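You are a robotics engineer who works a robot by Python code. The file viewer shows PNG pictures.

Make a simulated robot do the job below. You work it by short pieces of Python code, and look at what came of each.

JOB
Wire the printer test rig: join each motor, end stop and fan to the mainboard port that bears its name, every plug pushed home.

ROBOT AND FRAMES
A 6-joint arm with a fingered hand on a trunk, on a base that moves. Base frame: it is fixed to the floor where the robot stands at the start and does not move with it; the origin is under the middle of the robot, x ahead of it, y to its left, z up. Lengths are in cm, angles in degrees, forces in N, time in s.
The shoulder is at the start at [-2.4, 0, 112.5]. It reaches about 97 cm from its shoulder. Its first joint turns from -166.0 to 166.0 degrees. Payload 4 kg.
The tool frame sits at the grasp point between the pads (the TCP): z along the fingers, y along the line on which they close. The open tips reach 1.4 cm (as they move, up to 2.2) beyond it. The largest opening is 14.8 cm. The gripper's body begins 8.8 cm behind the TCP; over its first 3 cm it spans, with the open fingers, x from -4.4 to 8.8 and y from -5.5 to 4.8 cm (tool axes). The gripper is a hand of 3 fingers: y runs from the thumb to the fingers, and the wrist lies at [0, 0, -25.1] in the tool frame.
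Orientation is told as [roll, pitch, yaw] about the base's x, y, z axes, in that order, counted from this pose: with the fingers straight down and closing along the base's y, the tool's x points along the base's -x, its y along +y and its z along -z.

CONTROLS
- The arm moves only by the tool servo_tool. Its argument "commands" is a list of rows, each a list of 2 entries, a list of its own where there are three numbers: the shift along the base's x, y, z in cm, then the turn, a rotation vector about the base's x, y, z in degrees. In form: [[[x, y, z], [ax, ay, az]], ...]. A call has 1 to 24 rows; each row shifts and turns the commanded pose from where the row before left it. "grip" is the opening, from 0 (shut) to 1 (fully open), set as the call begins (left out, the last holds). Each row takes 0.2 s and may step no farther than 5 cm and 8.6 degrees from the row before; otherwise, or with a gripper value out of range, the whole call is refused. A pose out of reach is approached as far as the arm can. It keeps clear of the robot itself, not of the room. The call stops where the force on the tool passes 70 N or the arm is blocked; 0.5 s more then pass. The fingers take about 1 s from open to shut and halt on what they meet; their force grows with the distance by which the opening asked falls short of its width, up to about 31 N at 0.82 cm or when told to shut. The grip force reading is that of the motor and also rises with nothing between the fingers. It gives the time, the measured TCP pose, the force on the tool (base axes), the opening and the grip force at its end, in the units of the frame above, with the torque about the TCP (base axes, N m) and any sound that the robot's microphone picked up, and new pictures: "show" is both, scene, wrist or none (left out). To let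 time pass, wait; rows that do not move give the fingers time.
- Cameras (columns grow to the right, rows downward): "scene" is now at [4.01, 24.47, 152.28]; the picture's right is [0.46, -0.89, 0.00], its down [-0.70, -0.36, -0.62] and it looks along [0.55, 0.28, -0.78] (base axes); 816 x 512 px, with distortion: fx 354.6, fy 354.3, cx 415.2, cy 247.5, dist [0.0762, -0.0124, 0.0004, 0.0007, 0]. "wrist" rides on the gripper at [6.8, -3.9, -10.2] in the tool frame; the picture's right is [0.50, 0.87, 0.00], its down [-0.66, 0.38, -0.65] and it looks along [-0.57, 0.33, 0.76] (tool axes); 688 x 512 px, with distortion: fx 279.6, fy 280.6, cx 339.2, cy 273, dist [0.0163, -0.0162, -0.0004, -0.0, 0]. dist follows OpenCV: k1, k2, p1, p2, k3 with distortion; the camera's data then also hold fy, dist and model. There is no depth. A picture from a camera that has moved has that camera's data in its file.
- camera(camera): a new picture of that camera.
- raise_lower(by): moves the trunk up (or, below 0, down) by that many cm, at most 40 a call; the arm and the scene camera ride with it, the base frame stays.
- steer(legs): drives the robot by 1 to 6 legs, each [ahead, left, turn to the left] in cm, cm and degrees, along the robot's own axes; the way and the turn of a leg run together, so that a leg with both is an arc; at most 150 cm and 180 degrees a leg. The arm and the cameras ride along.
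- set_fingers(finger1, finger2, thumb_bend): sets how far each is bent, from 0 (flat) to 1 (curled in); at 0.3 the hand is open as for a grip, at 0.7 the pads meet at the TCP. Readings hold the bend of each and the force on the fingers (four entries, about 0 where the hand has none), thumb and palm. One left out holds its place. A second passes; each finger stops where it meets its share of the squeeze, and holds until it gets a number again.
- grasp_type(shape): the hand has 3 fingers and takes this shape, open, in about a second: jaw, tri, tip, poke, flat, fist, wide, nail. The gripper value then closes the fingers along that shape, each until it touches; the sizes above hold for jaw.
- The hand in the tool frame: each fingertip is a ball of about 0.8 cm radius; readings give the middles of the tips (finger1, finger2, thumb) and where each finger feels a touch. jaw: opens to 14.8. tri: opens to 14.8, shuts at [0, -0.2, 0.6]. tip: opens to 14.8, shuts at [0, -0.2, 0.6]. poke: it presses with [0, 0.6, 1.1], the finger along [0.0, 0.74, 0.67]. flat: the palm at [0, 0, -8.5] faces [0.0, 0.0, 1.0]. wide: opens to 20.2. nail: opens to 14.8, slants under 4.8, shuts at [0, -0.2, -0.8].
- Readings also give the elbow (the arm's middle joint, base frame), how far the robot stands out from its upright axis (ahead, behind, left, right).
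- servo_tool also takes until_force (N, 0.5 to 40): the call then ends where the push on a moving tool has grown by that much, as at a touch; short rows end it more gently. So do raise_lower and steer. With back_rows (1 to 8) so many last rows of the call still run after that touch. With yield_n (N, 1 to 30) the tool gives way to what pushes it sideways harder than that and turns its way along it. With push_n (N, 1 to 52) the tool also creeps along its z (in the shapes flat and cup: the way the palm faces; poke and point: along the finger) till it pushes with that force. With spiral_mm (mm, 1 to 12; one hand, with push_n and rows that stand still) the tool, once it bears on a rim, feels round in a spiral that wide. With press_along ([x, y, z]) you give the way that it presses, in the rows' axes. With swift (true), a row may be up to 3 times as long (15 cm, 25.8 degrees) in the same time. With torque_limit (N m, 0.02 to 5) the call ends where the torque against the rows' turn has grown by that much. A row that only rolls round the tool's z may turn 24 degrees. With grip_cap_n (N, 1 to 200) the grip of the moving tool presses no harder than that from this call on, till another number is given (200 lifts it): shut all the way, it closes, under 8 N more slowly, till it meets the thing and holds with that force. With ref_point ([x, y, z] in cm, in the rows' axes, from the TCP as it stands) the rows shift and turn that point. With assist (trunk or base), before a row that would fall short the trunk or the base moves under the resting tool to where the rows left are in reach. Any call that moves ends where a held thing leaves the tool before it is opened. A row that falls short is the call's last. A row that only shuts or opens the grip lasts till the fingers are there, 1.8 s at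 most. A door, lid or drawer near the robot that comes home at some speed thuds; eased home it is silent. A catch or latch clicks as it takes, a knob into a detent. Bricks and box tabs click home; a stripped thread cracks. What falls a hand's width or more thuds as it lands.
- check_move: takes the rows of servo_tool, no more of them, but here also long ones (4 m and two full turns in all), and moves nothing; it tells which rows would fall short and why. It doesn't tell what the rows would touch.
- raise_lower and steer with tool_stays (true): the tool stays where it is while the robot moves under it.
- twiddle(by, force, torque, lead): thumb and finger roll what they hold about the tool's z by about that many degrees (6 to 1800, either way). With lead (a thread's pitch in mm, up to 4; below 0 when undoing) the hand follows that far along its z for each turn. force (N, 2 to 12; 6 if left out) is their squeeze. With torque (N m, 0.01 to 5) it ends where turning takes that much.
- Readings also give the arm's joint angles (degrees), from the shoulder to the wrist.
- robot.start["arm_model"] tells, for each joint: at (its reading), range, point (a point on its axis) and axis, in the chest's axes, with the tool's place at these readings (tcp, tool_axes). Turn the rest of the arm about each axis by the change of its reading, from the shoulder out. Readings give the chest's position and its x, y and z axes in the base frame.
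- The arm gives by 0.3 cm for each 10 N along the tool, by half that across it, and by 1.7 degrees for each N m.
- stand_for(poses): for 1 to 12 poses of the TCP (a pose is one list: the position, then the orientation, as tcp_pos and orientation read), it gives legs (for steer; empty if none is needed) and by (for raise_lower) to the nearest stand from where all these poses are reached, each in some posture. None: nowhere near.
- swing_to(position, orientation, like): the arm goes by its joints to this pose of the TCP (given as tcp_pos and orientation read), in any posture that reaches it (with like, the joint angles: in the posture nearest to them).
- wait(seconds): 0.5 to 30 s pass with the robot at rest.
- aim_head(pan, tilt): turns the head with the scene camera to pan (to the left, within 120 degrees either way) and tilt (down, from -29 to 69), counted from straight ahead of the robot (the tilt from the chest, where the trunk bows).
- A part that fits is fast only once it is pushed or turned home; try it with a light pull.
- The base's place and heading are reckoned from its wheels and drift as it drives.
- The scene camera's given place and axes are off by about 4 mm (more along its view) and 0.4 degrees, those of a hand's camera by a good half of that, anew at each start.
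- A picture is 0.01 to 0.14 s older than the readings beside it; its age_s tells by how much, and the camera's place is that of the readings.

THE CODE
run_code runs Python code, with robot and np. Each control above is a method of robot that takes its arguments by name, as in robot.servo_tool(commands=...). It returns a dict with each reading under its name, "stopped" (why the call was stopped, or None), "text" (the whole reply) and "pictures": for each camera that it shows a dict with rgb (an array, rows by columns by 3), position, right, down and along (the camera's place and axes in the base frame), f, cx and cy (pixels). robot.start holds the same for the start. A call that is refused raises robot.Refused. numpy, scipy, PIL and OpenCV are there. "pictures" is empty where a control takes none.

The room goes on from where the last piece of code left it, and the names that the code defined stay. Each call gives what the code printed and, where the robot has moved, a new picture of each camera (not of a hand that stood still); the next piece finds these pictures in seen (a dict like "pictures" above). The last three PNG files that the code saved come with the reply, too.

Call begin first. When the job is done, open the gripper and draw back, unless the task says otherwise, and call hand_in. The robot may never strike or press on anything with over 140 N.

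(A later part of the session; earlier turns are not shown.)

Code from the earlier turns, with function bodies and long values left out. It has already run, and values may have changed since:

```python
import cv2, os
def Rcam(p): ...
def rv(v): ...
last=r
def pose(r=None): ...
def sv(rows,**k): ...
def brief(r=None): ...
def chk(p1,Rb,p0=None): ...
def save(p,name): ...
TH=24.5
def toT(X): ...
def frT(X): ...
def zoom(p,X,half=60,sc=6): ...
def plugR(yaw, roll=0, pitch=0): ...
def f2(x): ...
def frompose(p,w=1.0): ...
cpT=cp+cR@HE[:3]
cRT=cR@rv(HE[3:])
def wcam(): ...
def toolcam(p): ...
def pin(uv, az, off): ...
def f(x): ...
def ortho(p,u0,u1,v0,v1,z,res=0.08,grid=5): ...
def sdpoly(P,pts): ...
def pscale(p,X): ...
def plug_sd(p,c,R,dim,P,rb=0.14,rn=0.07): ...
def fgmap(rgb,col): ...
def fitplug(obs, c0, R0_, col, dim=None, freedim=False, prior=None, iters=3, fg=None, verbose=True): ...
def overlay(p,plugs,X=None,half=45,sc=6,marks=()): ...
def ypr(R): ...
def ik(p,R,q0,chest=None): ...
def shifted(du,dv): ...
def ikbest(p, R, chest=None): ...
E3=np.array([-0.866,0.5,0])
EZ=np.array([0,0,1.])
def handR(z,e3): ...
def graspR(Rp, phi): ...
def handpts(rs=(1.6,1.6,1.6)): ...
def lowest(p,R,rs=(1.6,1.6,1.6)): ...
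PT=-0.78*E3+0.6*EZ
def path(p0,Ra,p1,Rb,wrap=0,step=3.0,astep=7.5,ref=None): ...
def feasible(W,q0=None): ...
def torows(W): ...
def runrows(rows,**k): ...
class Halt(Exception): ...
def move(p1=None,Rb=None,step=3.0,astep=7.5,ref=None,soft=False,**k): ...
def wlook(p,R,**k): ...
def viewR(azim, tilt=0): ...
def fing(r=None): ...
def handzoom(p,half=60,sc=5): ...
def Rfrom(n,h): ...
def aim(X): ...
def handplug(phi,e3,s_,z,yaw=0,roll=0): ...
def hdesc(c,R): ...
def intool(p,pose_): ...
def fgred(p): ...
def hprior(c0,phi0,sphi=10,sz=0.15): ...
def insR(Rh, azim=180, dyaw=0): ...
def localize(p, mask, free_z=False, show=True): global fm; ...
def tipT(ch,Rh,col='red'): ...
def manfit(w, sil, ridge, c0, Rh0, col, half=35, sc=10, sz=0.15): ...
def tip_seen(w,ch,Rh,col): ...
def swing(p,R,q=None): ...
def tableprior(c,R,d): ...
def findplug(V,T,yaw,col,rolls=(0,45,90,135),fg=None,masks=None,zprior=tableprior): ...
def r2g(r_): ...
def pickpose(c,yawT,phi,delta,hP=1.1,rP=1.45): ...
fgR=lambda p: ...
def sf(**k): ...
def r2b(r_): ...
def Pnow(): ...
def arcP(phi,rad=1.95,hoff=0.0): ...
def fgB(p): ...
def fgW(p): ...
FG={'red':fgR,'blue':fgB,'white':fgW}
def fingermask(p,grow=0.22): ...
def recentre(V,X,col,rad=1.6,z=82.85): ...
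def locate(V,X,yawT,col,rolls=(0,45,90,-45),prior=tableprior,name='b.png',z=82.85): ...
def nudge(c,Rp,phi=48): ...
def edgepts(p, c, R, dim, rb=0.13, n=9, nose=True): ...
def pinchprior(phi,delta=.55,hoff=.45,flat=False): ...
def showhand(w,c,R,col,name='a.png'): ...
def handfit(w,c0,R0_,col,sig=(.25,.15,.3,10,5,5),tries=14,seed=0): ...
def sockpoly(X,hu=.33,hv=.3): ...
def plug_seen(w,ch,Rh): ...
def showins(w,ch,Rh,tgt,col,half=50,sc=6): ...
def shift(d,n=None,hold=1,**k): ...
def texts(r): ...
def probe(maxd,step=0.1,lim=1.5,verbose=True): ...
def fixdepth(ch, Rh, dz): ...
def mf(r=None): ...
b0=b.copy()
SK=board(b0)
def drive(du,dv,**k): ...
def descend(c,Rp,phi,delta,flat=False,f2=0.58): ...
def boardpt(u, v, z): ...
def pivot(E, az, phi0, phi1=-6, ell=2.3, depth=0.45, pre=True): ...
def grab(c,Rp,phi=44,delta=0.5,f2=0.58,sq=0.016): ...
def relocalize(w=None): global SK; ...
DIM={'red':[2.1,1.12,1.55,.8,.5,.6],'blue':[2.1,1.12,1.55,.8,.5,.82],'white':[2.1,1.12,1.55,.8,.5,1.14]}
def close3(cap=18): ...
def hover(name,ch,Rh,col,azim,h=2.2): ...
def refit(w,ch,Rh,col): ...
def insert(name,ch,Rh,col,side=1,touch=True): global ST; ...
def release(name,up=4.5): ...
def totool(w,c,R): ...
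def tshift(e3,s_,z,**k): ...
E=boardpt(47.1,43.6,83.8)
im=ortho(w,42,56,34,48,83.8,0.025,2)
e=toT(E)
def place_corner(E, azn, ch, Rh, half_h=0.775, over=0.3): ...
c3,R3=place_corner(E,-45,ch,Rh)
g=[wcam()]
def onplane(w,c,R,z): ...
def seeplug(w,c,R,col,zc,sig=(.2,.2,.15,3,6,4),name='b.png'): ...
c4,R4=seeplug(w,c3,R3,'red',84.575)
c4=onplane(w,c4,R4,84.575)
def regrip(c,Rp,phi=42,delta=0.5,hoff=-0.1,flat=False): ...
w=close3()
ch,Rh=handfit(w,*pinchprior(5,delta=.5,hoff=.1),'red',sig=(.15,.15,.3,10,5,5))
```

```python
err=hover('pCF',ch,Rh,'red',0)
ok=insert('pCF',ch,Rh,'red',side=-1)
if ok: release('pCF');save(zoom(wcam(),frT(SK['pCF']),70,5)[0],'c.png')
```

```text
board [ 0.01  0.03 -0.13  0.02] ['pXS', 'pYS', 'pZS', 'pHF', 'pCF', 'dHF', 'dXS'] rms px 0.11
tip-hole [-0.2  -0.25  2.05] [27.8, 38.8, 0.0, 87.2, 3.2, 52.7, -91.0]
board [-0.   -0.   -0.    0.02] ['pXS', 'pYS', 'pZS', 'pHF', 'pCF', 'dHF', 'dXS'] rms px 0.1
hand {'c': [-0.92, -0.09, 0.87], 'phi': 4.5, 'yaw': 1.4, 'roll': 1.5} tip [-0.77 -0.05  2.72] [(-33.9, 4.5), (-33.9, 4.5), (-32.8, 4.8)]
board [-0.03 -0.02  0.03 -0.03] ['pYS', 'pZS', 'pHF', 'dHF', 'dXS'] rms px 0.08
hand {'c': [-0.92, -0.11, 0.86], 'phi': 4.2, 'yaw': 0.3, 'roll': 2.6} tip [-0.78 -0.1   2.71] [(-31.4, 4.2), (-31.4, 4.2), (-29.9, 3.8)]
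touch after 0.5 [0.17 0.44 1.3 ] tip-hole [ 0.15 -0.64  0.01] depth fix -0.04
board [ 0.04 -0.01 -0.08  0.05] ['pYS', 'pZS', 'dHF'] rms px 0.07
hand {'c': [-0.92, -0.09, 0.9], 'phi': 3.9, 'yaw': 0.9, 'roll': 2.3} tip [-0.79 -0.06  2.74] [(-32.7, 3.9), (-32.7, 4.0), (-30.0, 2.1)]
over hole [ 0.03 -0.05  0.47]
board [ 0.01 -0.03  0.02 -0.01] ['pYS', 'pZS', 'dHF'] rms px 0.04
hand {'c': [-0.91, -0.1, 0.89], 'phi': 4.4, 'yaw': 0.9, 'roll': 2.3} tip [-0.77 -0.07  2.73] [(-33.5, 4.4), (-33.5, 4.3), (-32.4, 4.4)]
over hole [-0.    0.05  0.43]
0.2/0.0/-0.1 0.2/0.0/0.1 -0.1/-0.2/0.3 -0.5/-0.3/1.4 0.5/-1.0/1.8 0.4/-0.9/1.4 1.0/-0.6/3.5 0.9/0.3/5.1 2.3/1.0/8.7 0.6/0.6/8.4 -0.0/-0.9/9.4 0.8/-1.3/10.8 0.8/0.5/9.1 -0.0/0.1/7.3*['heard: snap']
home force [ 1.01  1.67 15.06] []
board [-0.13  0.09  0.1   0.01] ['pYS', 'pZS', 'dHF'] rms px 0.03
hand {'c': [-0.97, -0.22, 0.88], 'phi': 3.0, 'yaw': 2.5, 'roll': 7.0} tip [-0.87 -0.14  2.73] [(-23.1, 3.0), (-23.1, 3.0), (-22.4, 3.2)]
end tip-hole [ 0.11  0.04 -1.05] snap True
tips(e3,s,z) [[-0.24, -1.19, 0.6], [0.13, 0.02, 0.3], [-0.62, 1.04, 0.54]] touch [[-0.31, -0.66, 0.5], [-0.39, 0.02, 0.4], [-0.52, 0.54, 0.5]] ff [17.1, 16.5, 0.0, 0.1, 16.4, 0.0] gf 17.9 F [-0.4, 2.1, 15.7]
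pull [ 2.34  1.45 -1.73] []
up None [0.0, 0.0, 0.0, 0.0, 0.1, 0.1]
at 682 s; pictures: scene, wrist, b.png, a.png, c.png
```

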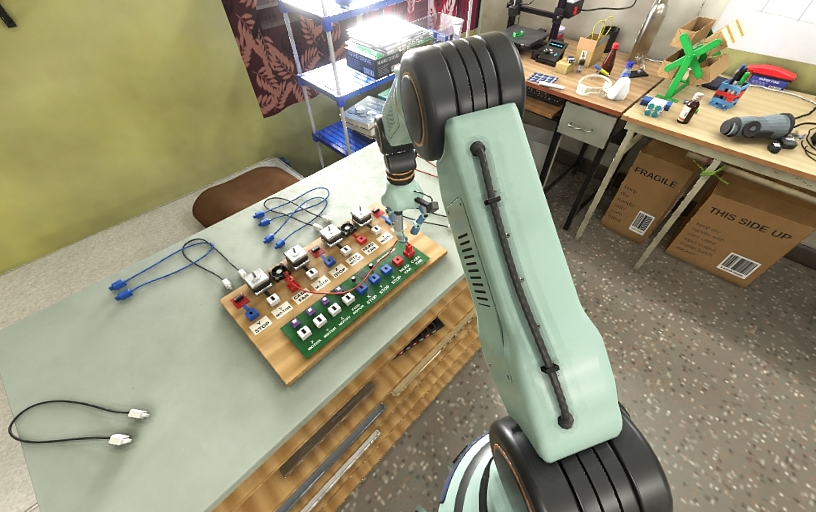

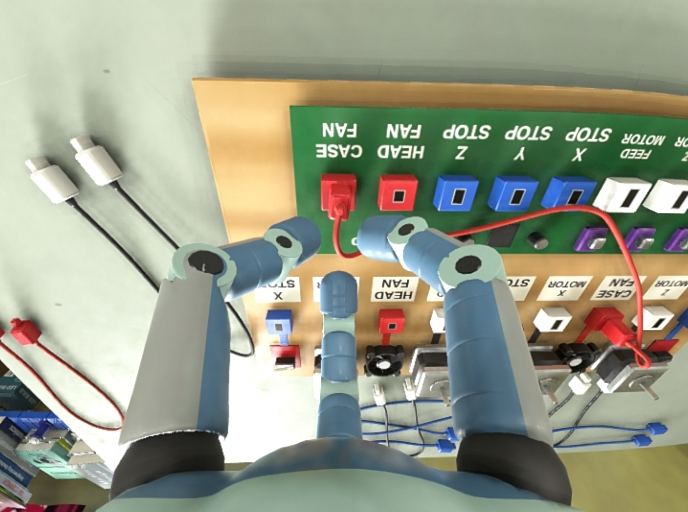

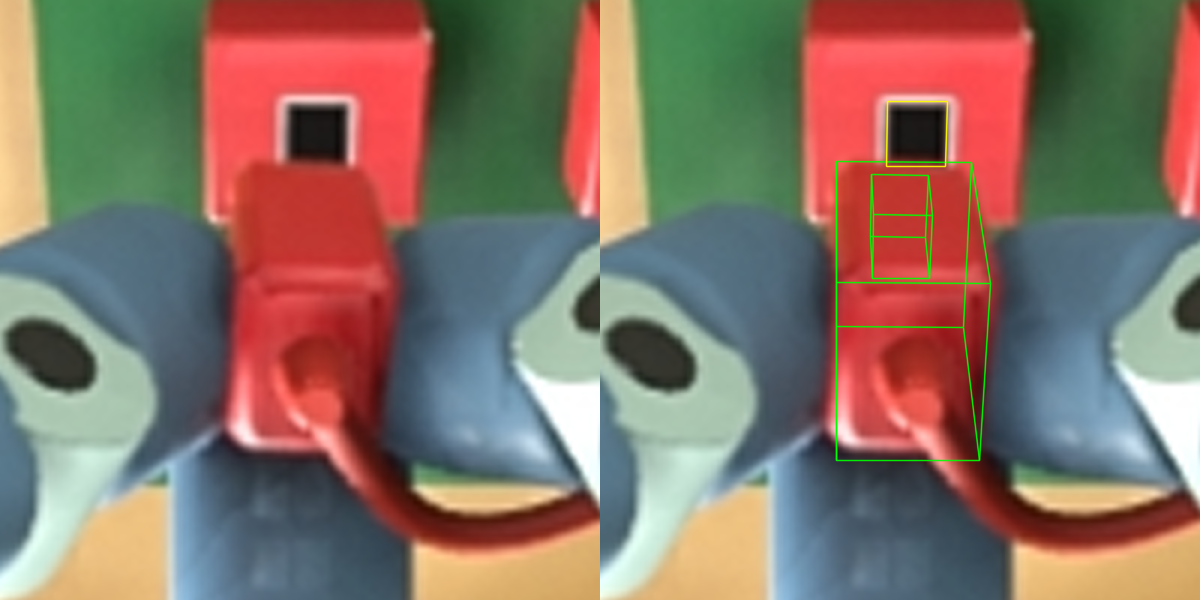

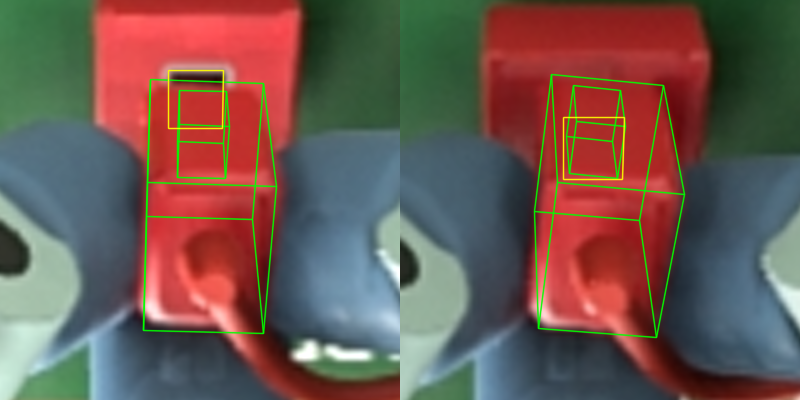

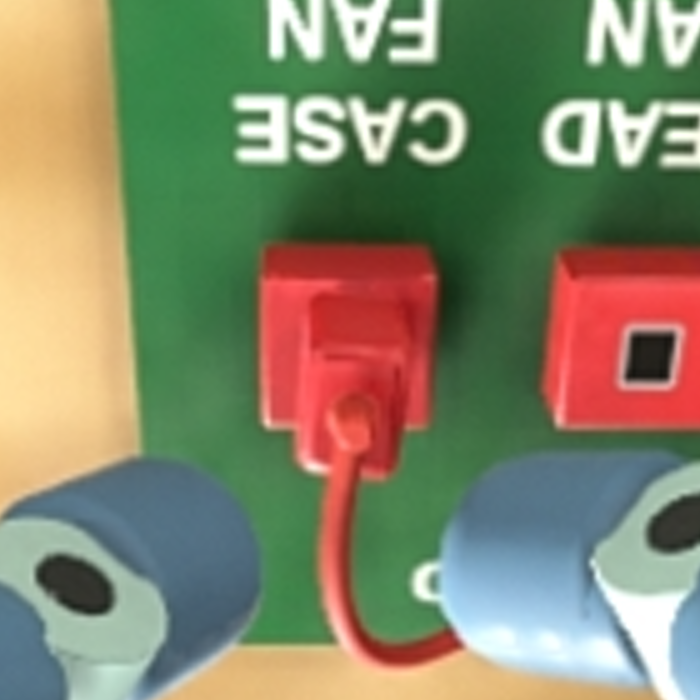

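```python
move(pose()[0]+[0,0,12],step=2,grip=r2g(3))
for u in (76,80,84,88,92):
    r=robot.stand_for(poses=[[float(x) for x in frT([u,24,83.5])]+[0,0,0]]);print(u,r['legs'],r['by'])
print(chk(frT([84,24,84]),viewR(180,0))['text'])
move(frT([42,-8,112]),viewR(180,0))
s1=aim(frT([68,20,82]));save(ortho(s1,36,104,-38,82,82.4,0.085),'a.png');print(last['stands out'])
```

```text
76 [[0.0, 0.0, 90.0]] 0.0
80 None None
84 None None
88 None None
92 None None
would fall short: row 1 (row 1: the arm is stretched; short by 11.3 cm and 1.0 degrees; no clear posture reaches the last pose from here; it does with the base 20.0 cm ahead and 0.0 to the left; with assist the robot looks for a place from which the rows are in reach)
fingertips at the last pose, as now bent (base frame): [[64.1, 58.3, 83.5], [69.2, 57.8, 83.5], [66.2, 53.6, 83.5]]
[41.7, 27.8, 35.6, 44.1]
at 687 s; pictures: scene, wrist, a.png
```

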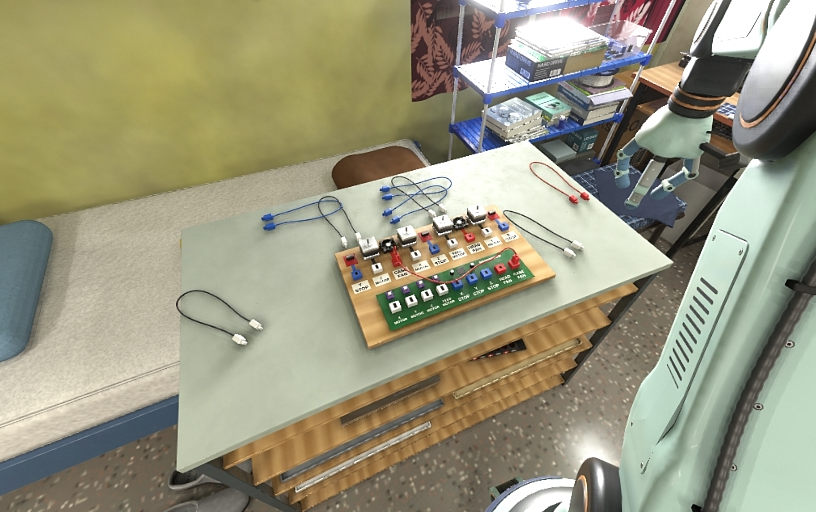

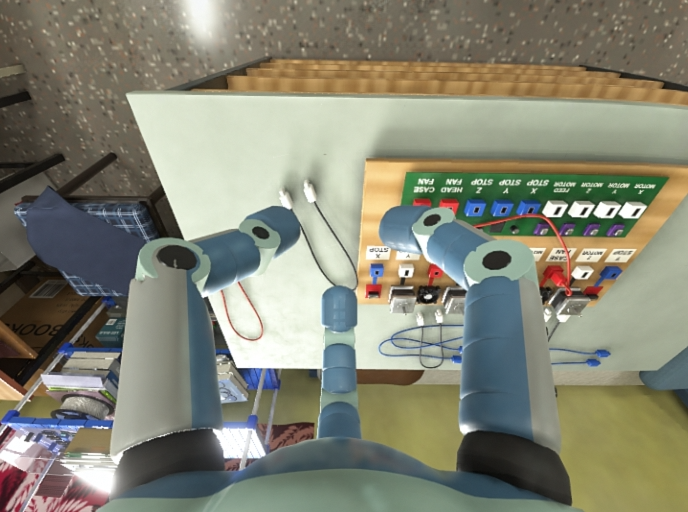

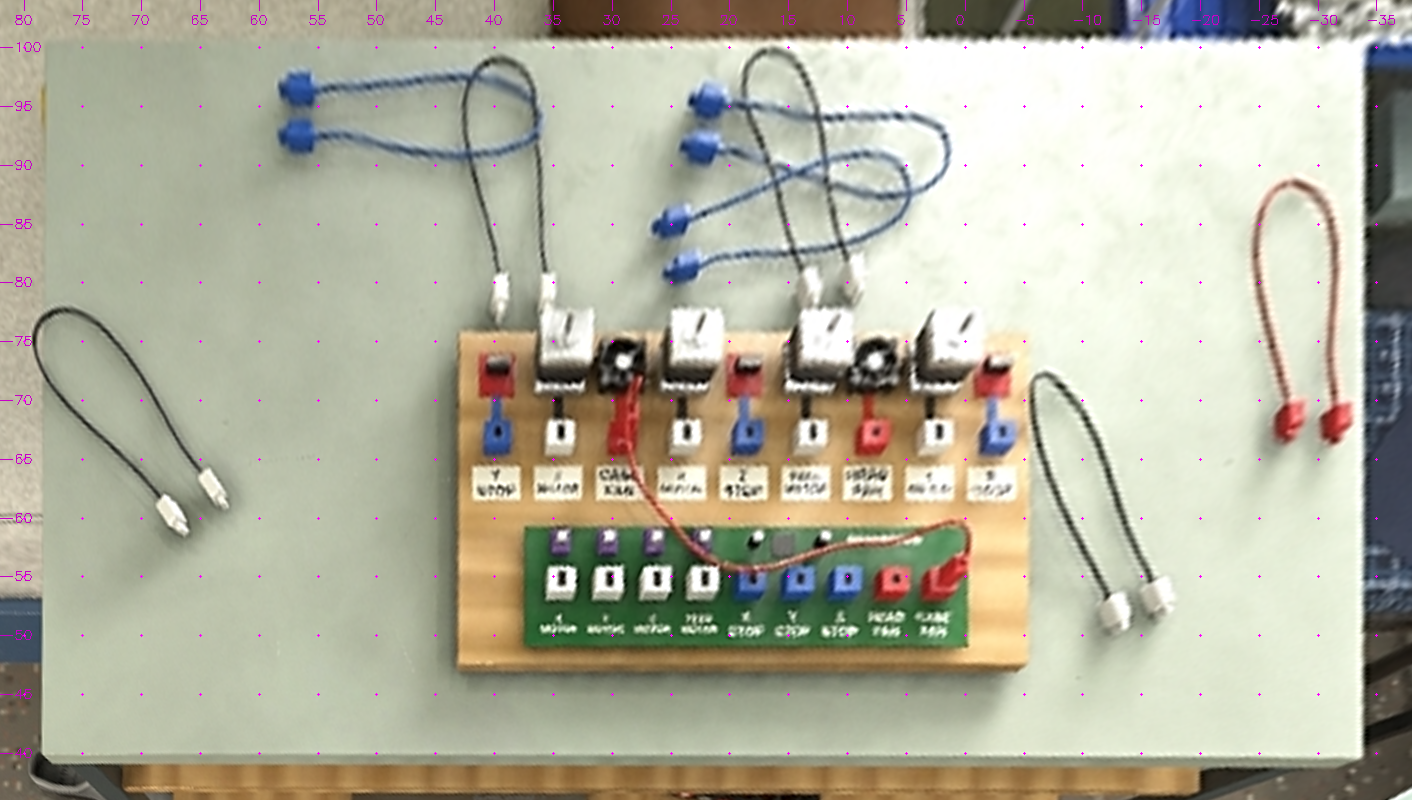

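```python
import inspect
s=aim(frT([68,15,82]));save(s['rgb'],'a.png');save(ortho(s,38,102,-35,80,82.5,0.1,True),'b.png');brief()
```

```text
t 687.9 p [41.52, 10.13, 111.9] o [-0.2, 0.1, -5.3] F [0.0, 0.3, 1.7] w 4.36 ff [0.0, 0.0, 0.0, 0.0, 0.1, 0.1] J [47.9, 19.2, 0.0, 85.1, 5.8, 70.5, -110.3]
at 688 s; pictures: scene, wrist, a.png, b.png
```

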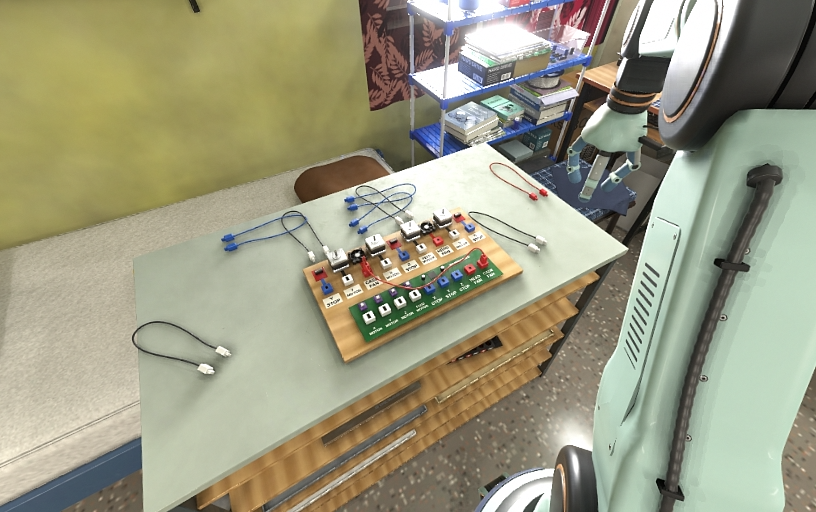

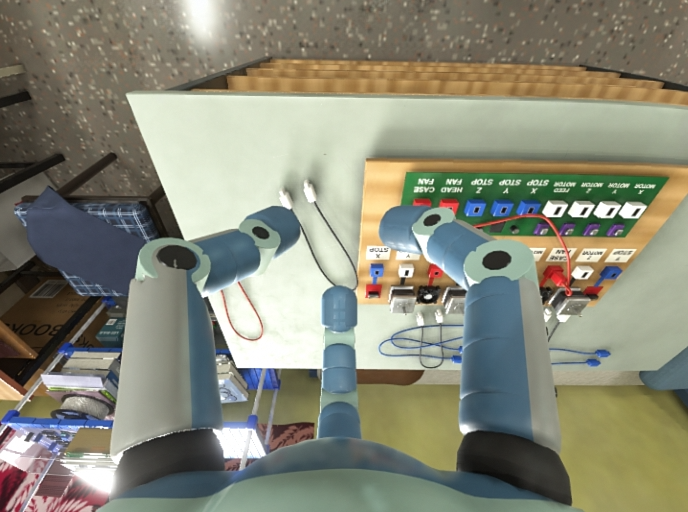

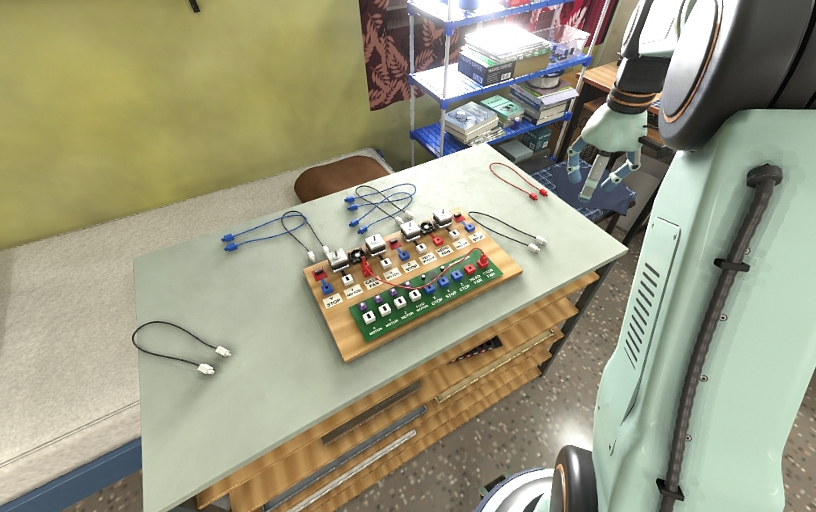

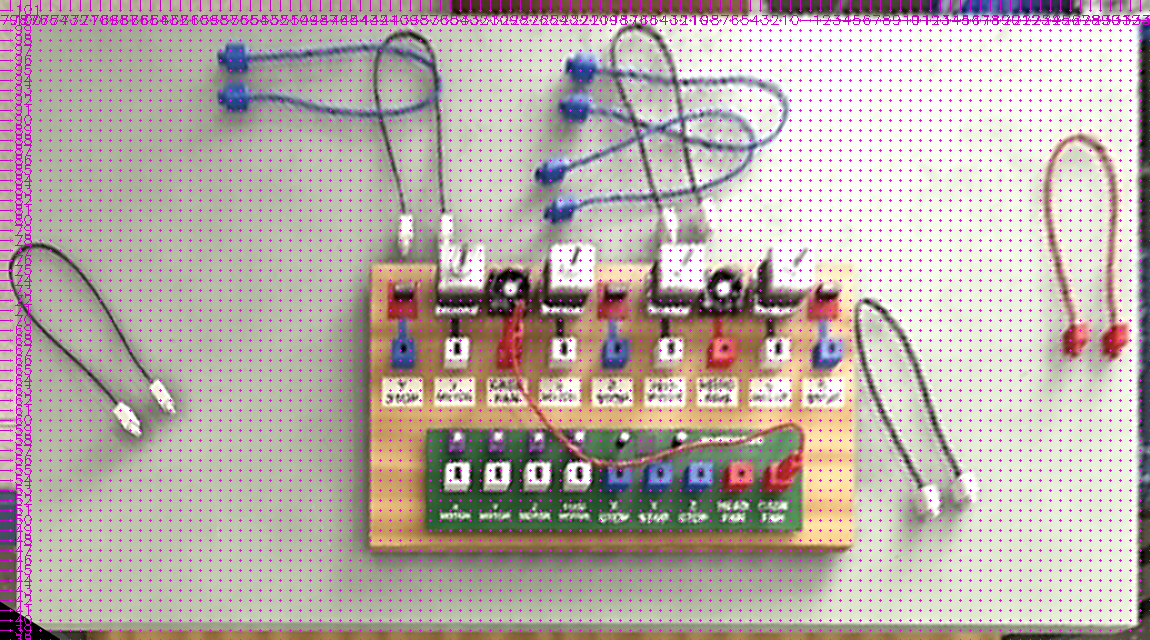

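```python
move(frT([42,5,108]),viewR(180))
drive(0,-20.5)
move(frT([50,4,96]),viewR(180));w=relocalize();w=relocalize();print(b0[:4])
sf(finger1=.5,thumb_bend=.5,finger2=.5)
V=[wlook(frT([52,-13,89]),viewR(135,0)),wlook(frT([53,-14,89]),viewR(30,0))]
save(np.hstack([zoom(q,frT([53,-14,82.6]),70,4)[0] for q in V]),'a.png');brief()
```

```text
base [7.31 9.41] 24.3 None
board [-0.04  0.11 -0.04 -0.01] ['pFM', 'pXS', 'pYS', 'dFM', 'dHF', 'dXS'] rms px 0.06
board [-0.   -0.   -0.01 -0.01] ['pFM', 'pXS', 'pYS', 'dFM', 'dHF', 'dXS'] rms px 0.05
[52.67 19.76 85.69 -0.42]
t 699.7 p [54.01, 9.03, 89.05] o [-0.5, 0.0, -155.5] F [-1.0, -0.2, -1.0] w 6.21 ff [0.0, 0.0, 0.1, 0.0, 0.1, 0.1] J [26.7, 35.5, 0.0, 96.6, 5.9, 41.4, 58.8]
at 700 s; pictures: scene, wrist, a.png
```

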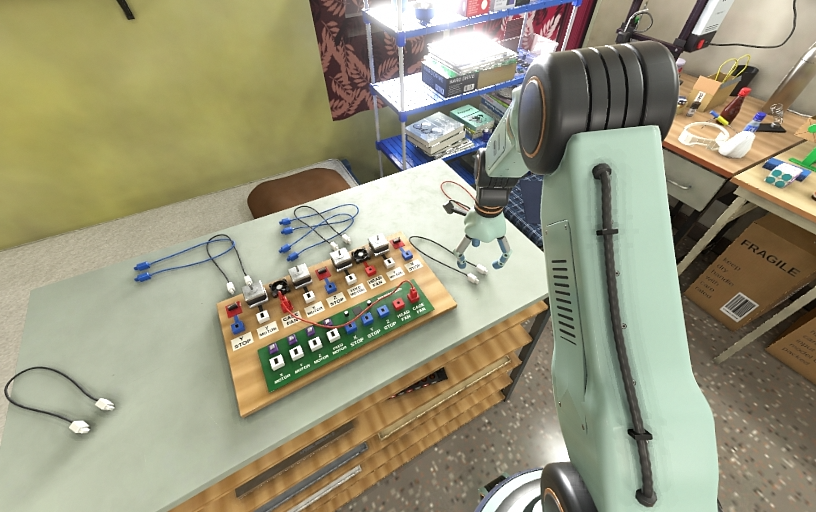

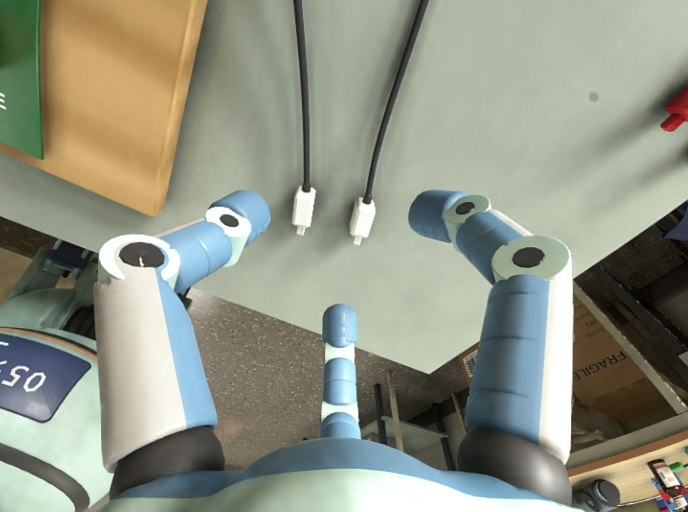

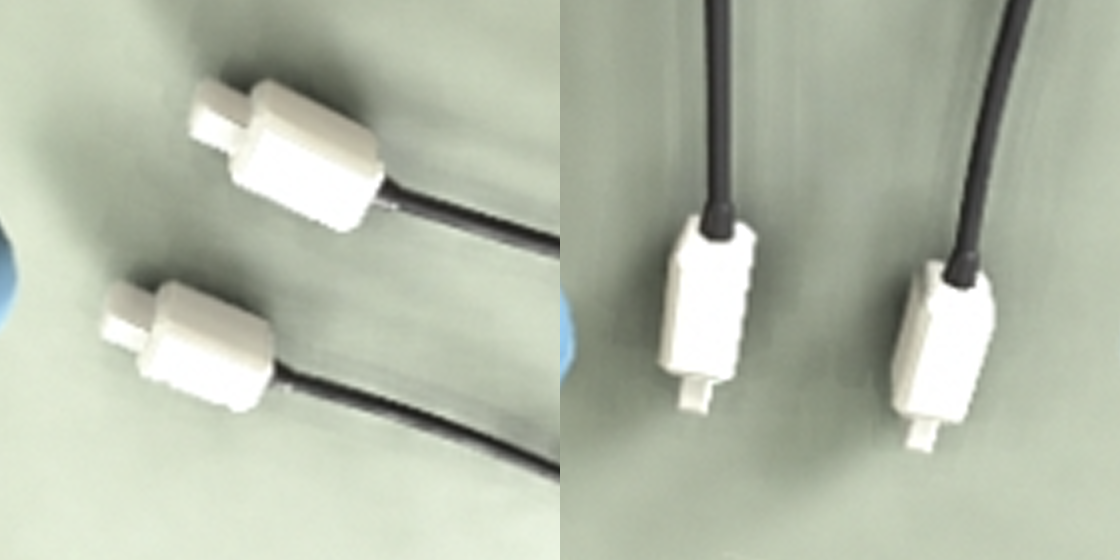

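```python
cA,RA=locate(V,frT([52.2,-12,82.8]),200,'white',name='a.png')
cB,RB=locate(V,frT([53.5,-16,82.8]),195,'white',name='b.png')
save(np.hstack([np.repeat((FG['white'](q)*255).astype(np.uint8)[...,None],3,2) for q in V]),'c.png')
```

```text
plug [ 51.62 -12.17  82.7 ] ypr [-163.45   -3.12  -17.92] [(-17, 0.27), (85, 0.296), (85, 0.296), (-2, 0.352)]
plug [ 52.91 -15.96  82.63] ypr [-162.87   -0.03  -14.59] [(-14, 0.266), (-14, 0.266), (98, 0.271), (98, 0.271)]
at 700 s; pictures: a.png, b.png, c.png
```

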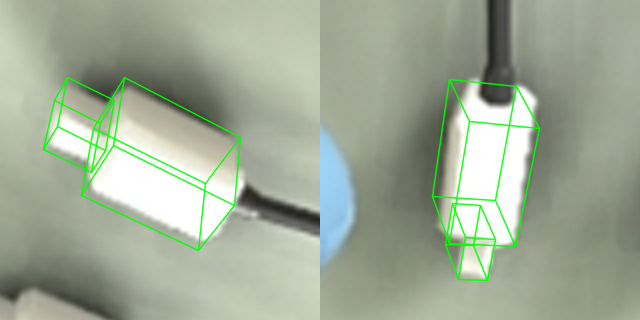

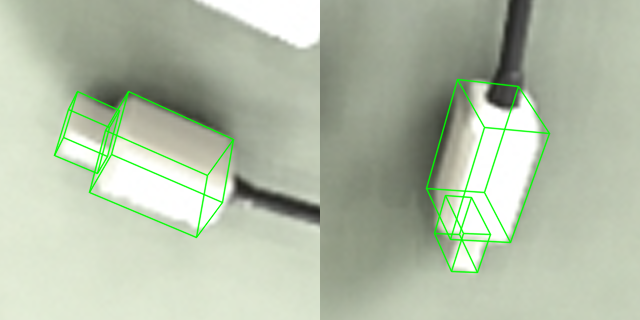

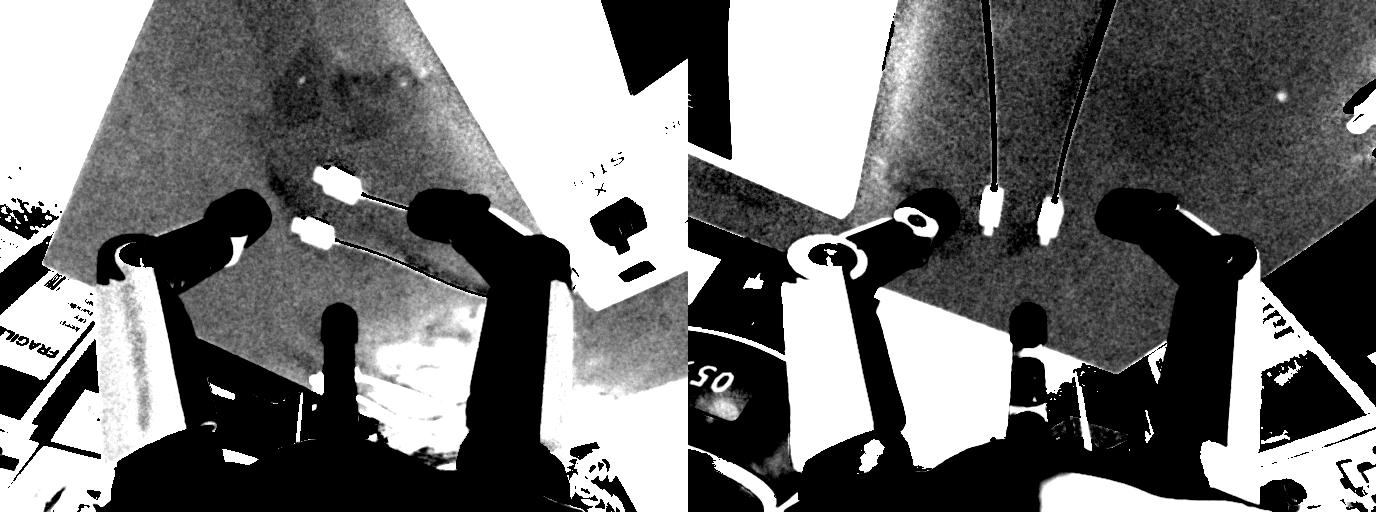

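```python
def fgW(p):
    f=cv2.GaussianBlur(p['rgb'].astype(float),(0,0),0.6);x=(f[...,0]-f[...,1])/(f.sum(2)+30)*100
    return np.clip((x+1.05)/0.85,0,1)*np.clip((f.max(2)-95)/30,0,1)
FG['white']=fgW
cA,RA=locate(V,frT([52.2,-12,82.8]),200,'white',name='a.png')
cB,RB=locate(V,frT([53.5,-16,82.8]),195,'white',name='b.png')
```

```text
plug [ 51.65 -12.16  82.62] ypr [-162.81   -2.23   -9.63] [(-9, 0.209), (0, 0.253), (90, 0.341), (47, 0.341)]
plug [ 52.93 -15.95  82.57] ypr [-162.25   -0.01   -5.86] [(-5, 0.201), (-6, 0.201), (98, 0.271), (98, 0.272)]
at 700 s; pictures: a.png, b.png
```

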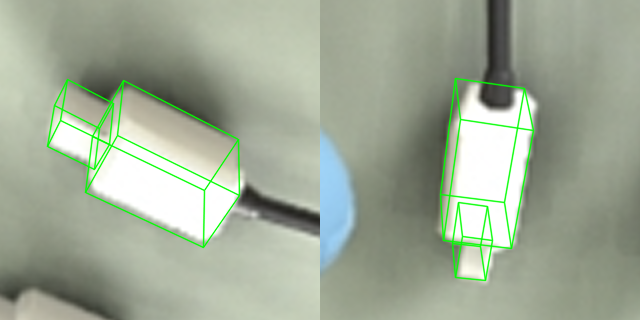

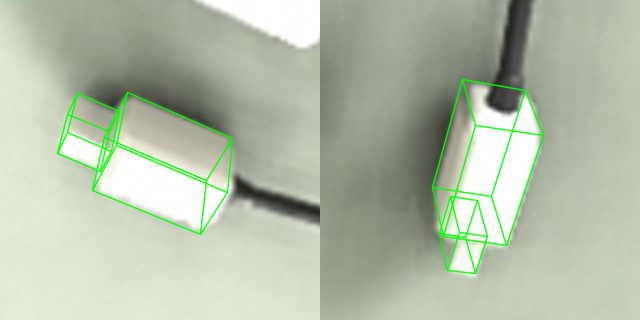

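```python
obs=[(v,fingermask(v)) for v in V]
for c,R in ((cA,RA),(cB,RB)):
    c_,R_,d_,e_=fitplug(obs,c,R,'white',freedim=True,fg=fgW,iters=2,prior=lambda c,R,d:(np.array(d)-DIM['white'])*.5);print(toT(c_),ypr(R_),d_,e_)
save(np.hstack([zoom(q,cB,32,9)[0] for q in V]),'a.png');save(np.hstack([overlay(q,[(c_,R_,d_)],half=32,sc=9) for q in V]),'b.png')
```

```text
[ 51.65 -12.17  82.58] [-162.56   -3.61   -5.71] [2.21 1.25 1.39 0.75 0.5  1.15] 0.17423557164494133
[ 52.93 -15.96  82.53] [-161.83   -1.02   -1.25] [2.18 1.2  1.57 0.76 0.49 1.27] 0.17474702323917832
at 700 s; pictures: a.png, b.png
```

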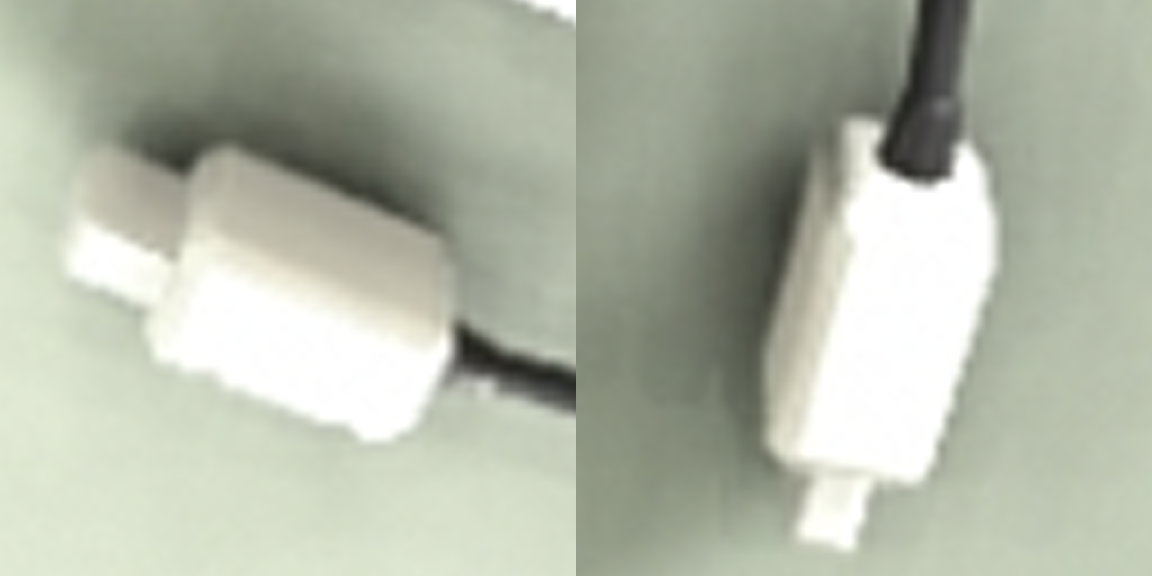

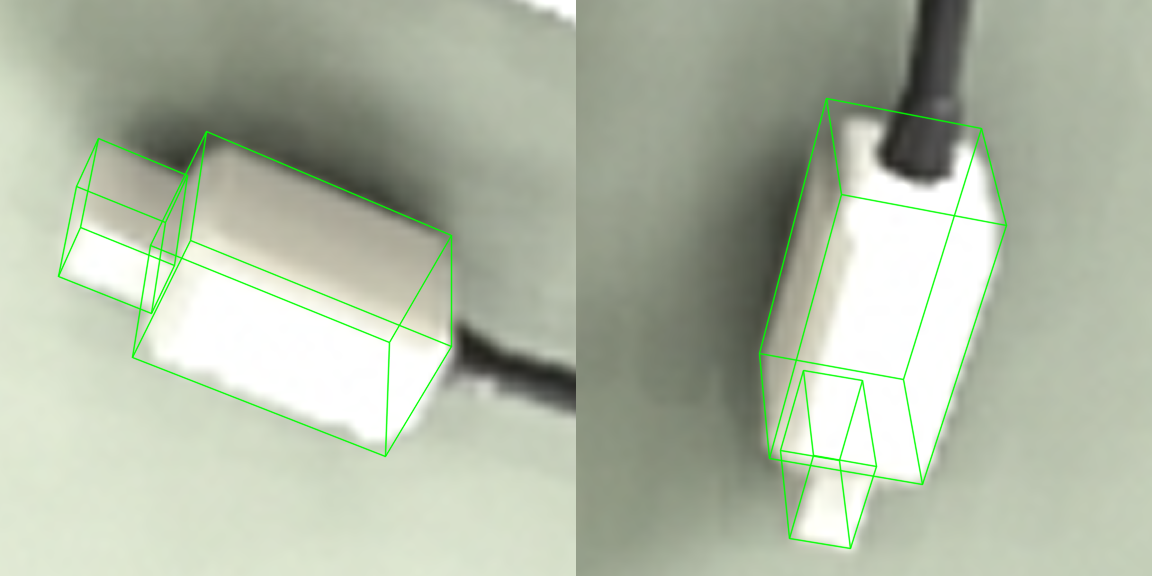

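```python
ER=boardpt(46.8,-4.2,83.8);EL=boardpt(47.1,43.6,83.8)
for phi in (70,42):
    R=graspR(plugR(TH+45),phi);print(phi,ikbest(ER+[0,0,.8],R))
for a in (180,225,270): print(a,ikbest(boardpt(45,3,85),viewR(a)))
print(ikbest(frT(SK['dYM'])+[0,0,2],viewR(0)),ikbest(frT(SK['pYM'])+[0,0,2],viewR(180)))
col='white'
move(frT([52,-12,89]),graspR(plugR(TH+ypr(RA)[0]),66))
grab(cA,RA,phi=66)
w=wcam();ch,Rh=handfit(w,*pinchprior(66),col);save(showhand(w,ch,Rh,col) if 'col' in inspect.signature(showhand).parameters else showhand(w,ch,Rh),'b.png')
```

```text
70 (array([ 29.,  31.,   0., 123.,  63.,  26., 168.]), True)
42 (array([ 42.,  42.,   0., 124.,  86.,  53., 131.]), True)
180 (array([  9.,  27.,   0., 124.,   3.,  21., -72.]), True)
225 (array([   9.,   27.,    0.,  124.,    3.,   21., -117.]), True)
270 (array([   9.,   27.,    0.,  124.,    3.,   21., -162.]), True)
(array([  5.,  45.,   0.,  79.,   1.,  48., 114.]), True) (array([-25.,  36.,   0.,  99.,  -5.,  38., -31.]), True)
down at [-0.04  0.06  0.17]
tips(e3,s,z) [[-1.0, -1.79, 0.67], [3.22, -0.02, 0.61], [-0.89, 1.67, 0.45]] touch [] ff [0.0, 0.1, 0.0, 0.1, 0.1, 0.0] gf 0.1 F [-0.2, -0.1, -0.4]
tips(e3,s,z) [[-0.57, -1.07, 0.5], [3.22, -0.02, 0.61], [-0.64, 1.34, 0.63]] touch [[-0.56, -0.55, 0.45], None, [-0.53, 0.68, 0.51]] ff [7.2, 0.0, 0.0, 0.0, 7.1, 0.0] gf 7.1 F [0.6, -0.4, -0.2]
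tips(e3,s,z) [[-0.57, -1.07, 0.5], [3.22, -0.02, 0.61], [-0.64, 1.34, 0.63]] touch [[-0.54, -0.65, 0.56], None, [-0.6, 0.7, 0.52]] ff [7.1, 0.0, 0.0, 0.0, 7.1, 0.0] gf 7.2 F [-0.3, 0.3, 0.0]
hand {'c': [-0.09, -0.06, 1.41], 'phi': 65.2, 'yaw': 0.5, 'roll': 6.1} tip [ 1.59 -0.05  2.18] [(-22.2, 65.2), (-21.0, 64.7), (-20.9, 64.5), (-20.8, 64.6)]
Traceback (most recent call last):
  File "code99", line 9, in <module>
    w=wcam();ch,Rh=handfit(w,*pinchprior(66),col);save(showhand(w,ch,Rh,col) if 'col' in inspect.signature(showhand).parameters else showhand(w,ch,Rh),'b.png')
                                                  ~~~~^^^^^^^^^^^^^^^^^^^^^^^^^^^^^^^^^^^^^^^^^^^^^^^^^^^^^^^^^^^^^^^^^^^^^^^^^^^^^^^^^^^^^^^^^^^^^^^^^^^^^^^^^
  File "code4", line 37, in save
    def save(p,name): Image.fromarray(p['rgb'] if isinstance(p,dict) else p).save(name)
                      ~~~~~~~~~~~~~~~^^^^^^^^^^^^^^^^^^^^^^^^^^^^^^^^^^^^^^^
AttributeError: 'NoneType' object has no attribute '__array_interface__'
at 712 s; pictures: scene, wrist, a.png
```

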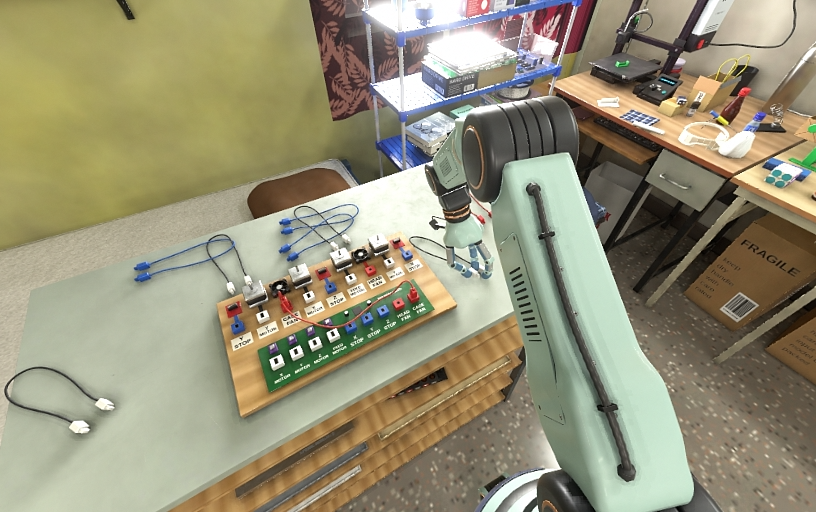

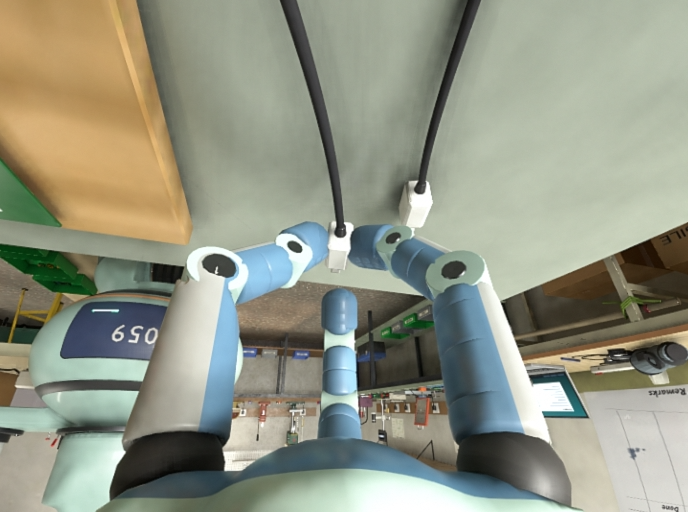

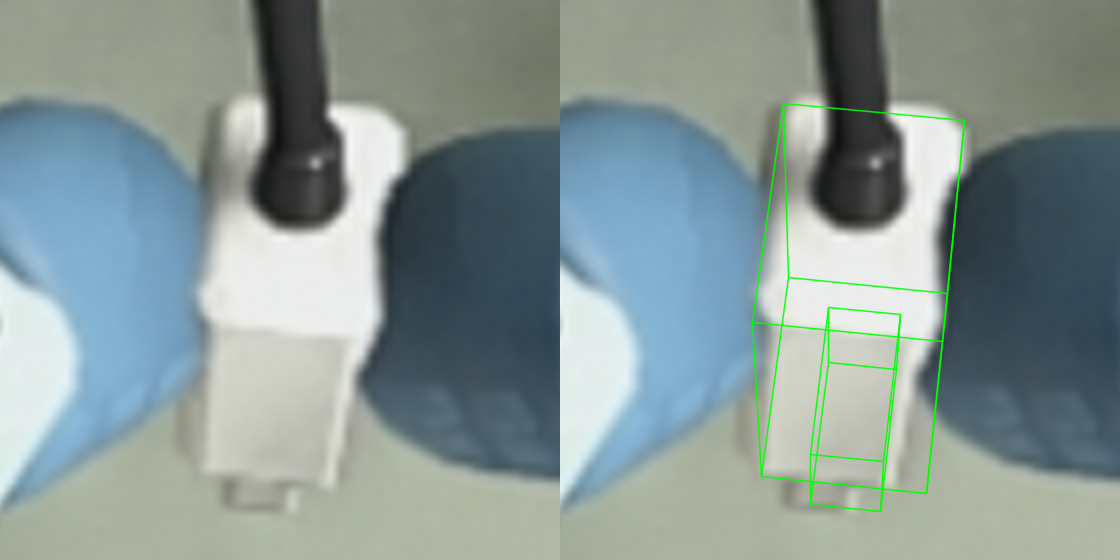

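```python
for du,dv in ((0,0),(0,-10),(0,-18),(-5,-10),(-5,-18),(-10,-10),(-10,0)):
    ch_=shifted(du,dv);print(du,dv,[ikbest(ER+[0,0,.8],graspR(plugR(TH+45),phi),ch_)[0][[0,4,5,6]].tolist() for phi in (75,60,42)],ikbest(frT(SK['dYM'])+[0,0,2],viewR(0),ch_),ikbest(frT(SK['dFM'])+[0,0,2],viewR(0),ch_)[1])
```

```text
0 0 [[26.0, 50.0, 23.0, -178.0], [34.0, 77.0, 35.0, 148.0], [42.0, 86.0, 53.0, 131.0]] (array([  5.,  45.,   0.,  79.,   1.,  48., 114.]), True) True
0 -10 [[12.0, 61.0, 16.0, -177.0], [21.0, 98.0, 30.0, 139.0], [29.0, 105.0, 52.0, 121.0]] (array([ -5.,  45.,   0.,  80.,  -1.,  48., 125.]), True) True
0 -18 [[0.0, 68.0, 12.0, -172.0], [8.0, 116.0, 27.0, 132.0], [17.0, 121.0, 53.0, 115.0]] (array([-12.,  46.,   0.,  76.,  -2.,  50., 133.]), True) True
-5 -10 [[11.0, 47.0, 19.0, -160.0], [18.0, 90.0, 29.0, 151.0], [26.0, 103.0, 49.0, 129.0]] (array([ -4.,  52.,   0.,  64.,  -1.,  57., 124.]), True) True
-5 -18 [[0.0, 46.0, 15.0, -149.0], [7.0, 105.0, 25.0, 146.0], [14.0, 118.0, 49.0, 124.0]] (array([-11.,  54.,   0.,  60.,  -2.,  59., 132.]), True) True
-10 -10 [[10.0, 36.0, 23.0, -148.0], [16.0, 80.0, 28.0, 165.0], [23.0, 101.0, 47.0, 138.0]] (array([ -4.,  63.,   0.,  40.,  -1.,  69., 124.]), True) True
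-10 0 [[21.0, 35.0, 30.0, -156.0], [27.0, 66.0, 35.0, 169.0], [34.0, 85.0, 51.0, 146.0]] (array([  4.,  64.,   0.,  40.,   1.,  69., 115.]), True) True
at 712 s; pictures: none, as the robot has not moved
```

```python
def tocorner(E,azn,ch,Rh,col,flat=False):
    hh=.575 if flat else .775
    Ru=Rh@rv([-90,0,0]) if flat else Rh
    R=plugR(TH+azn+b0[3])@Ru.T;p0=pose()[0]
    if p0[2]<87: move([p0[0],p0[1],87],step=1)
    move(E+[0,0,4.5],R,step=1,astep=6);w=wcam();fing()
    ch,Rh=handfit(w,ch,Rh,col,sig=(.1,.1,.15,5,4,4),tries=8);showhand(w,ch,Rh,col,'b.png')
    return ch,Rh
ch,Rh=tocorner(ER,45,ch,Rh,col);brief()
```

```text
tips(e3,s,z) [[-0.57, -1.07, 0.5], [3.22, -0.02, 0.61], [-0.64, 1.34, 0.63]] touch [[-0.53, -0.55, 0.51], None, [-0.64, 0.69, 0.43]] ff [7.1, 0.1, 0.0, 0.0, 7.2, 0.1] gf 7.1 F [0.3, 0.1, 0.3]
hand {'c': [0.03, 0.08, 1.19], 'phi': 68.6, 'yaw': 3.4, 'roll': 3.7} tip [1.75 0.19 1.86] [(-28.4, 68.6), (-28.1, 66.1), (-27.8, 79.2), (-27.3, 71.4)]
t 718.7 p [44.24, 15.49, 88.23] o [7.1, -24.7, 39.3] F [0.3, 0.1, 0.3] w 0.8 ff [7.1, 0.1, 0.0, 0.0, 7.2, 0.1] J [31.1, 25.5, 0.0, 129.1, 78.3, 27.2, 149.1]
at 719 s; pictures: scene, wrist, b.png
```

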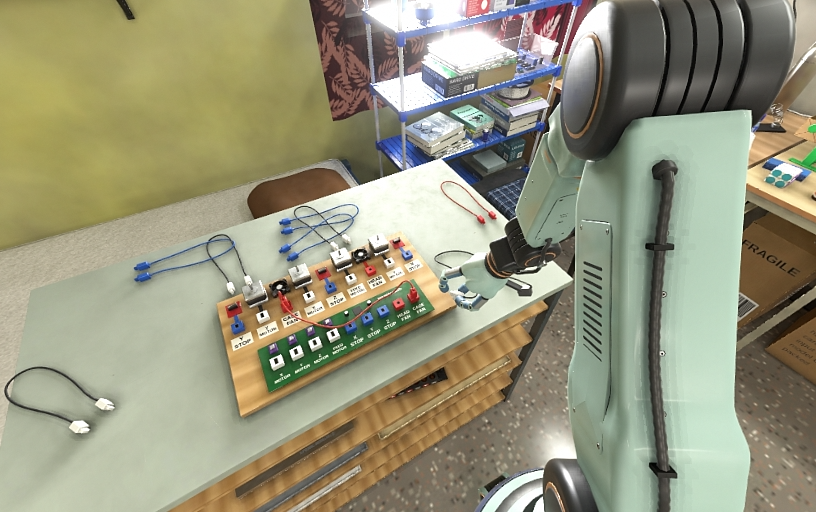

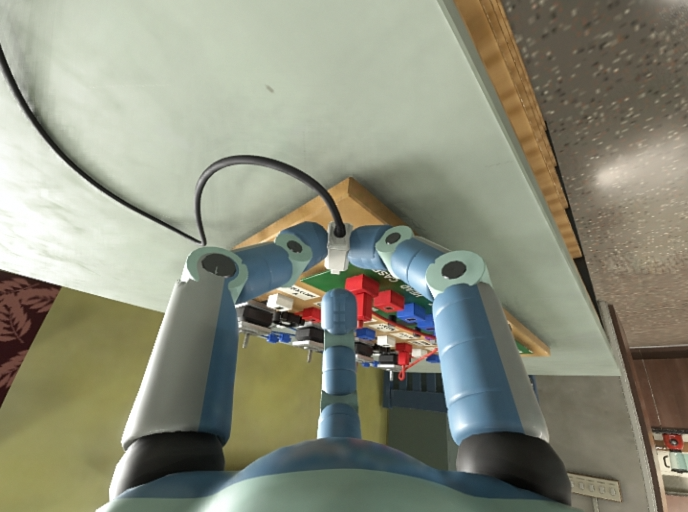

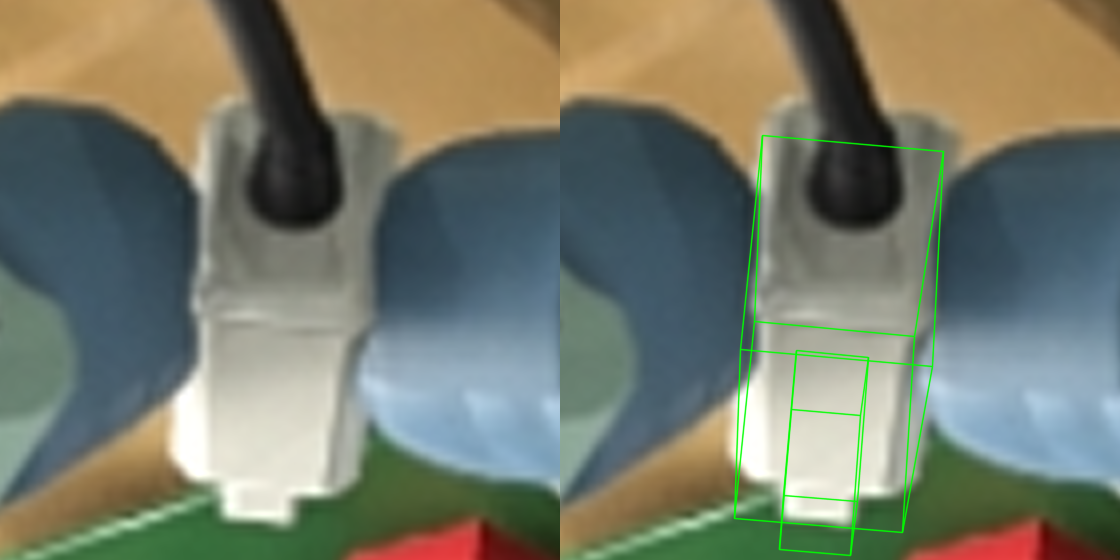

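```python
ch,Rh=handplug(65.5,-0.09,-0.04,1.41,0.5,4)
c,Rp=place_corner(ER,45,ch,Rh)
sf(finger1=.64,thumb_bend=.64);w=wcam()
c1,R1=seeplug(w,c,Rp,col,84.58);c2=onplane(w,c1,R1,83.8+.775);print(toT(c),toT(c1),toT(c2),ypr(R1))
```

```text
placed True [-0.07 -0.02 -0.13]
hand {'c': [-0.2, -0.44, 1.22], 'phi': 65.4, 'yaw': -20.1, 'roll': 4.2} tip [ 1.38 -1.08  1.94] [(-21.7, 65.4), (-17.4, 62.5), (-17.3, 64.2), (-17.2, 65.6)]
[47.11 -3.61 84.58] [46.62 -3.47 84.52] [46.54 -3.54 84.58] [64.36  1.11  0.61]
at 725 s; pictures: scene, wrist, b.png
```

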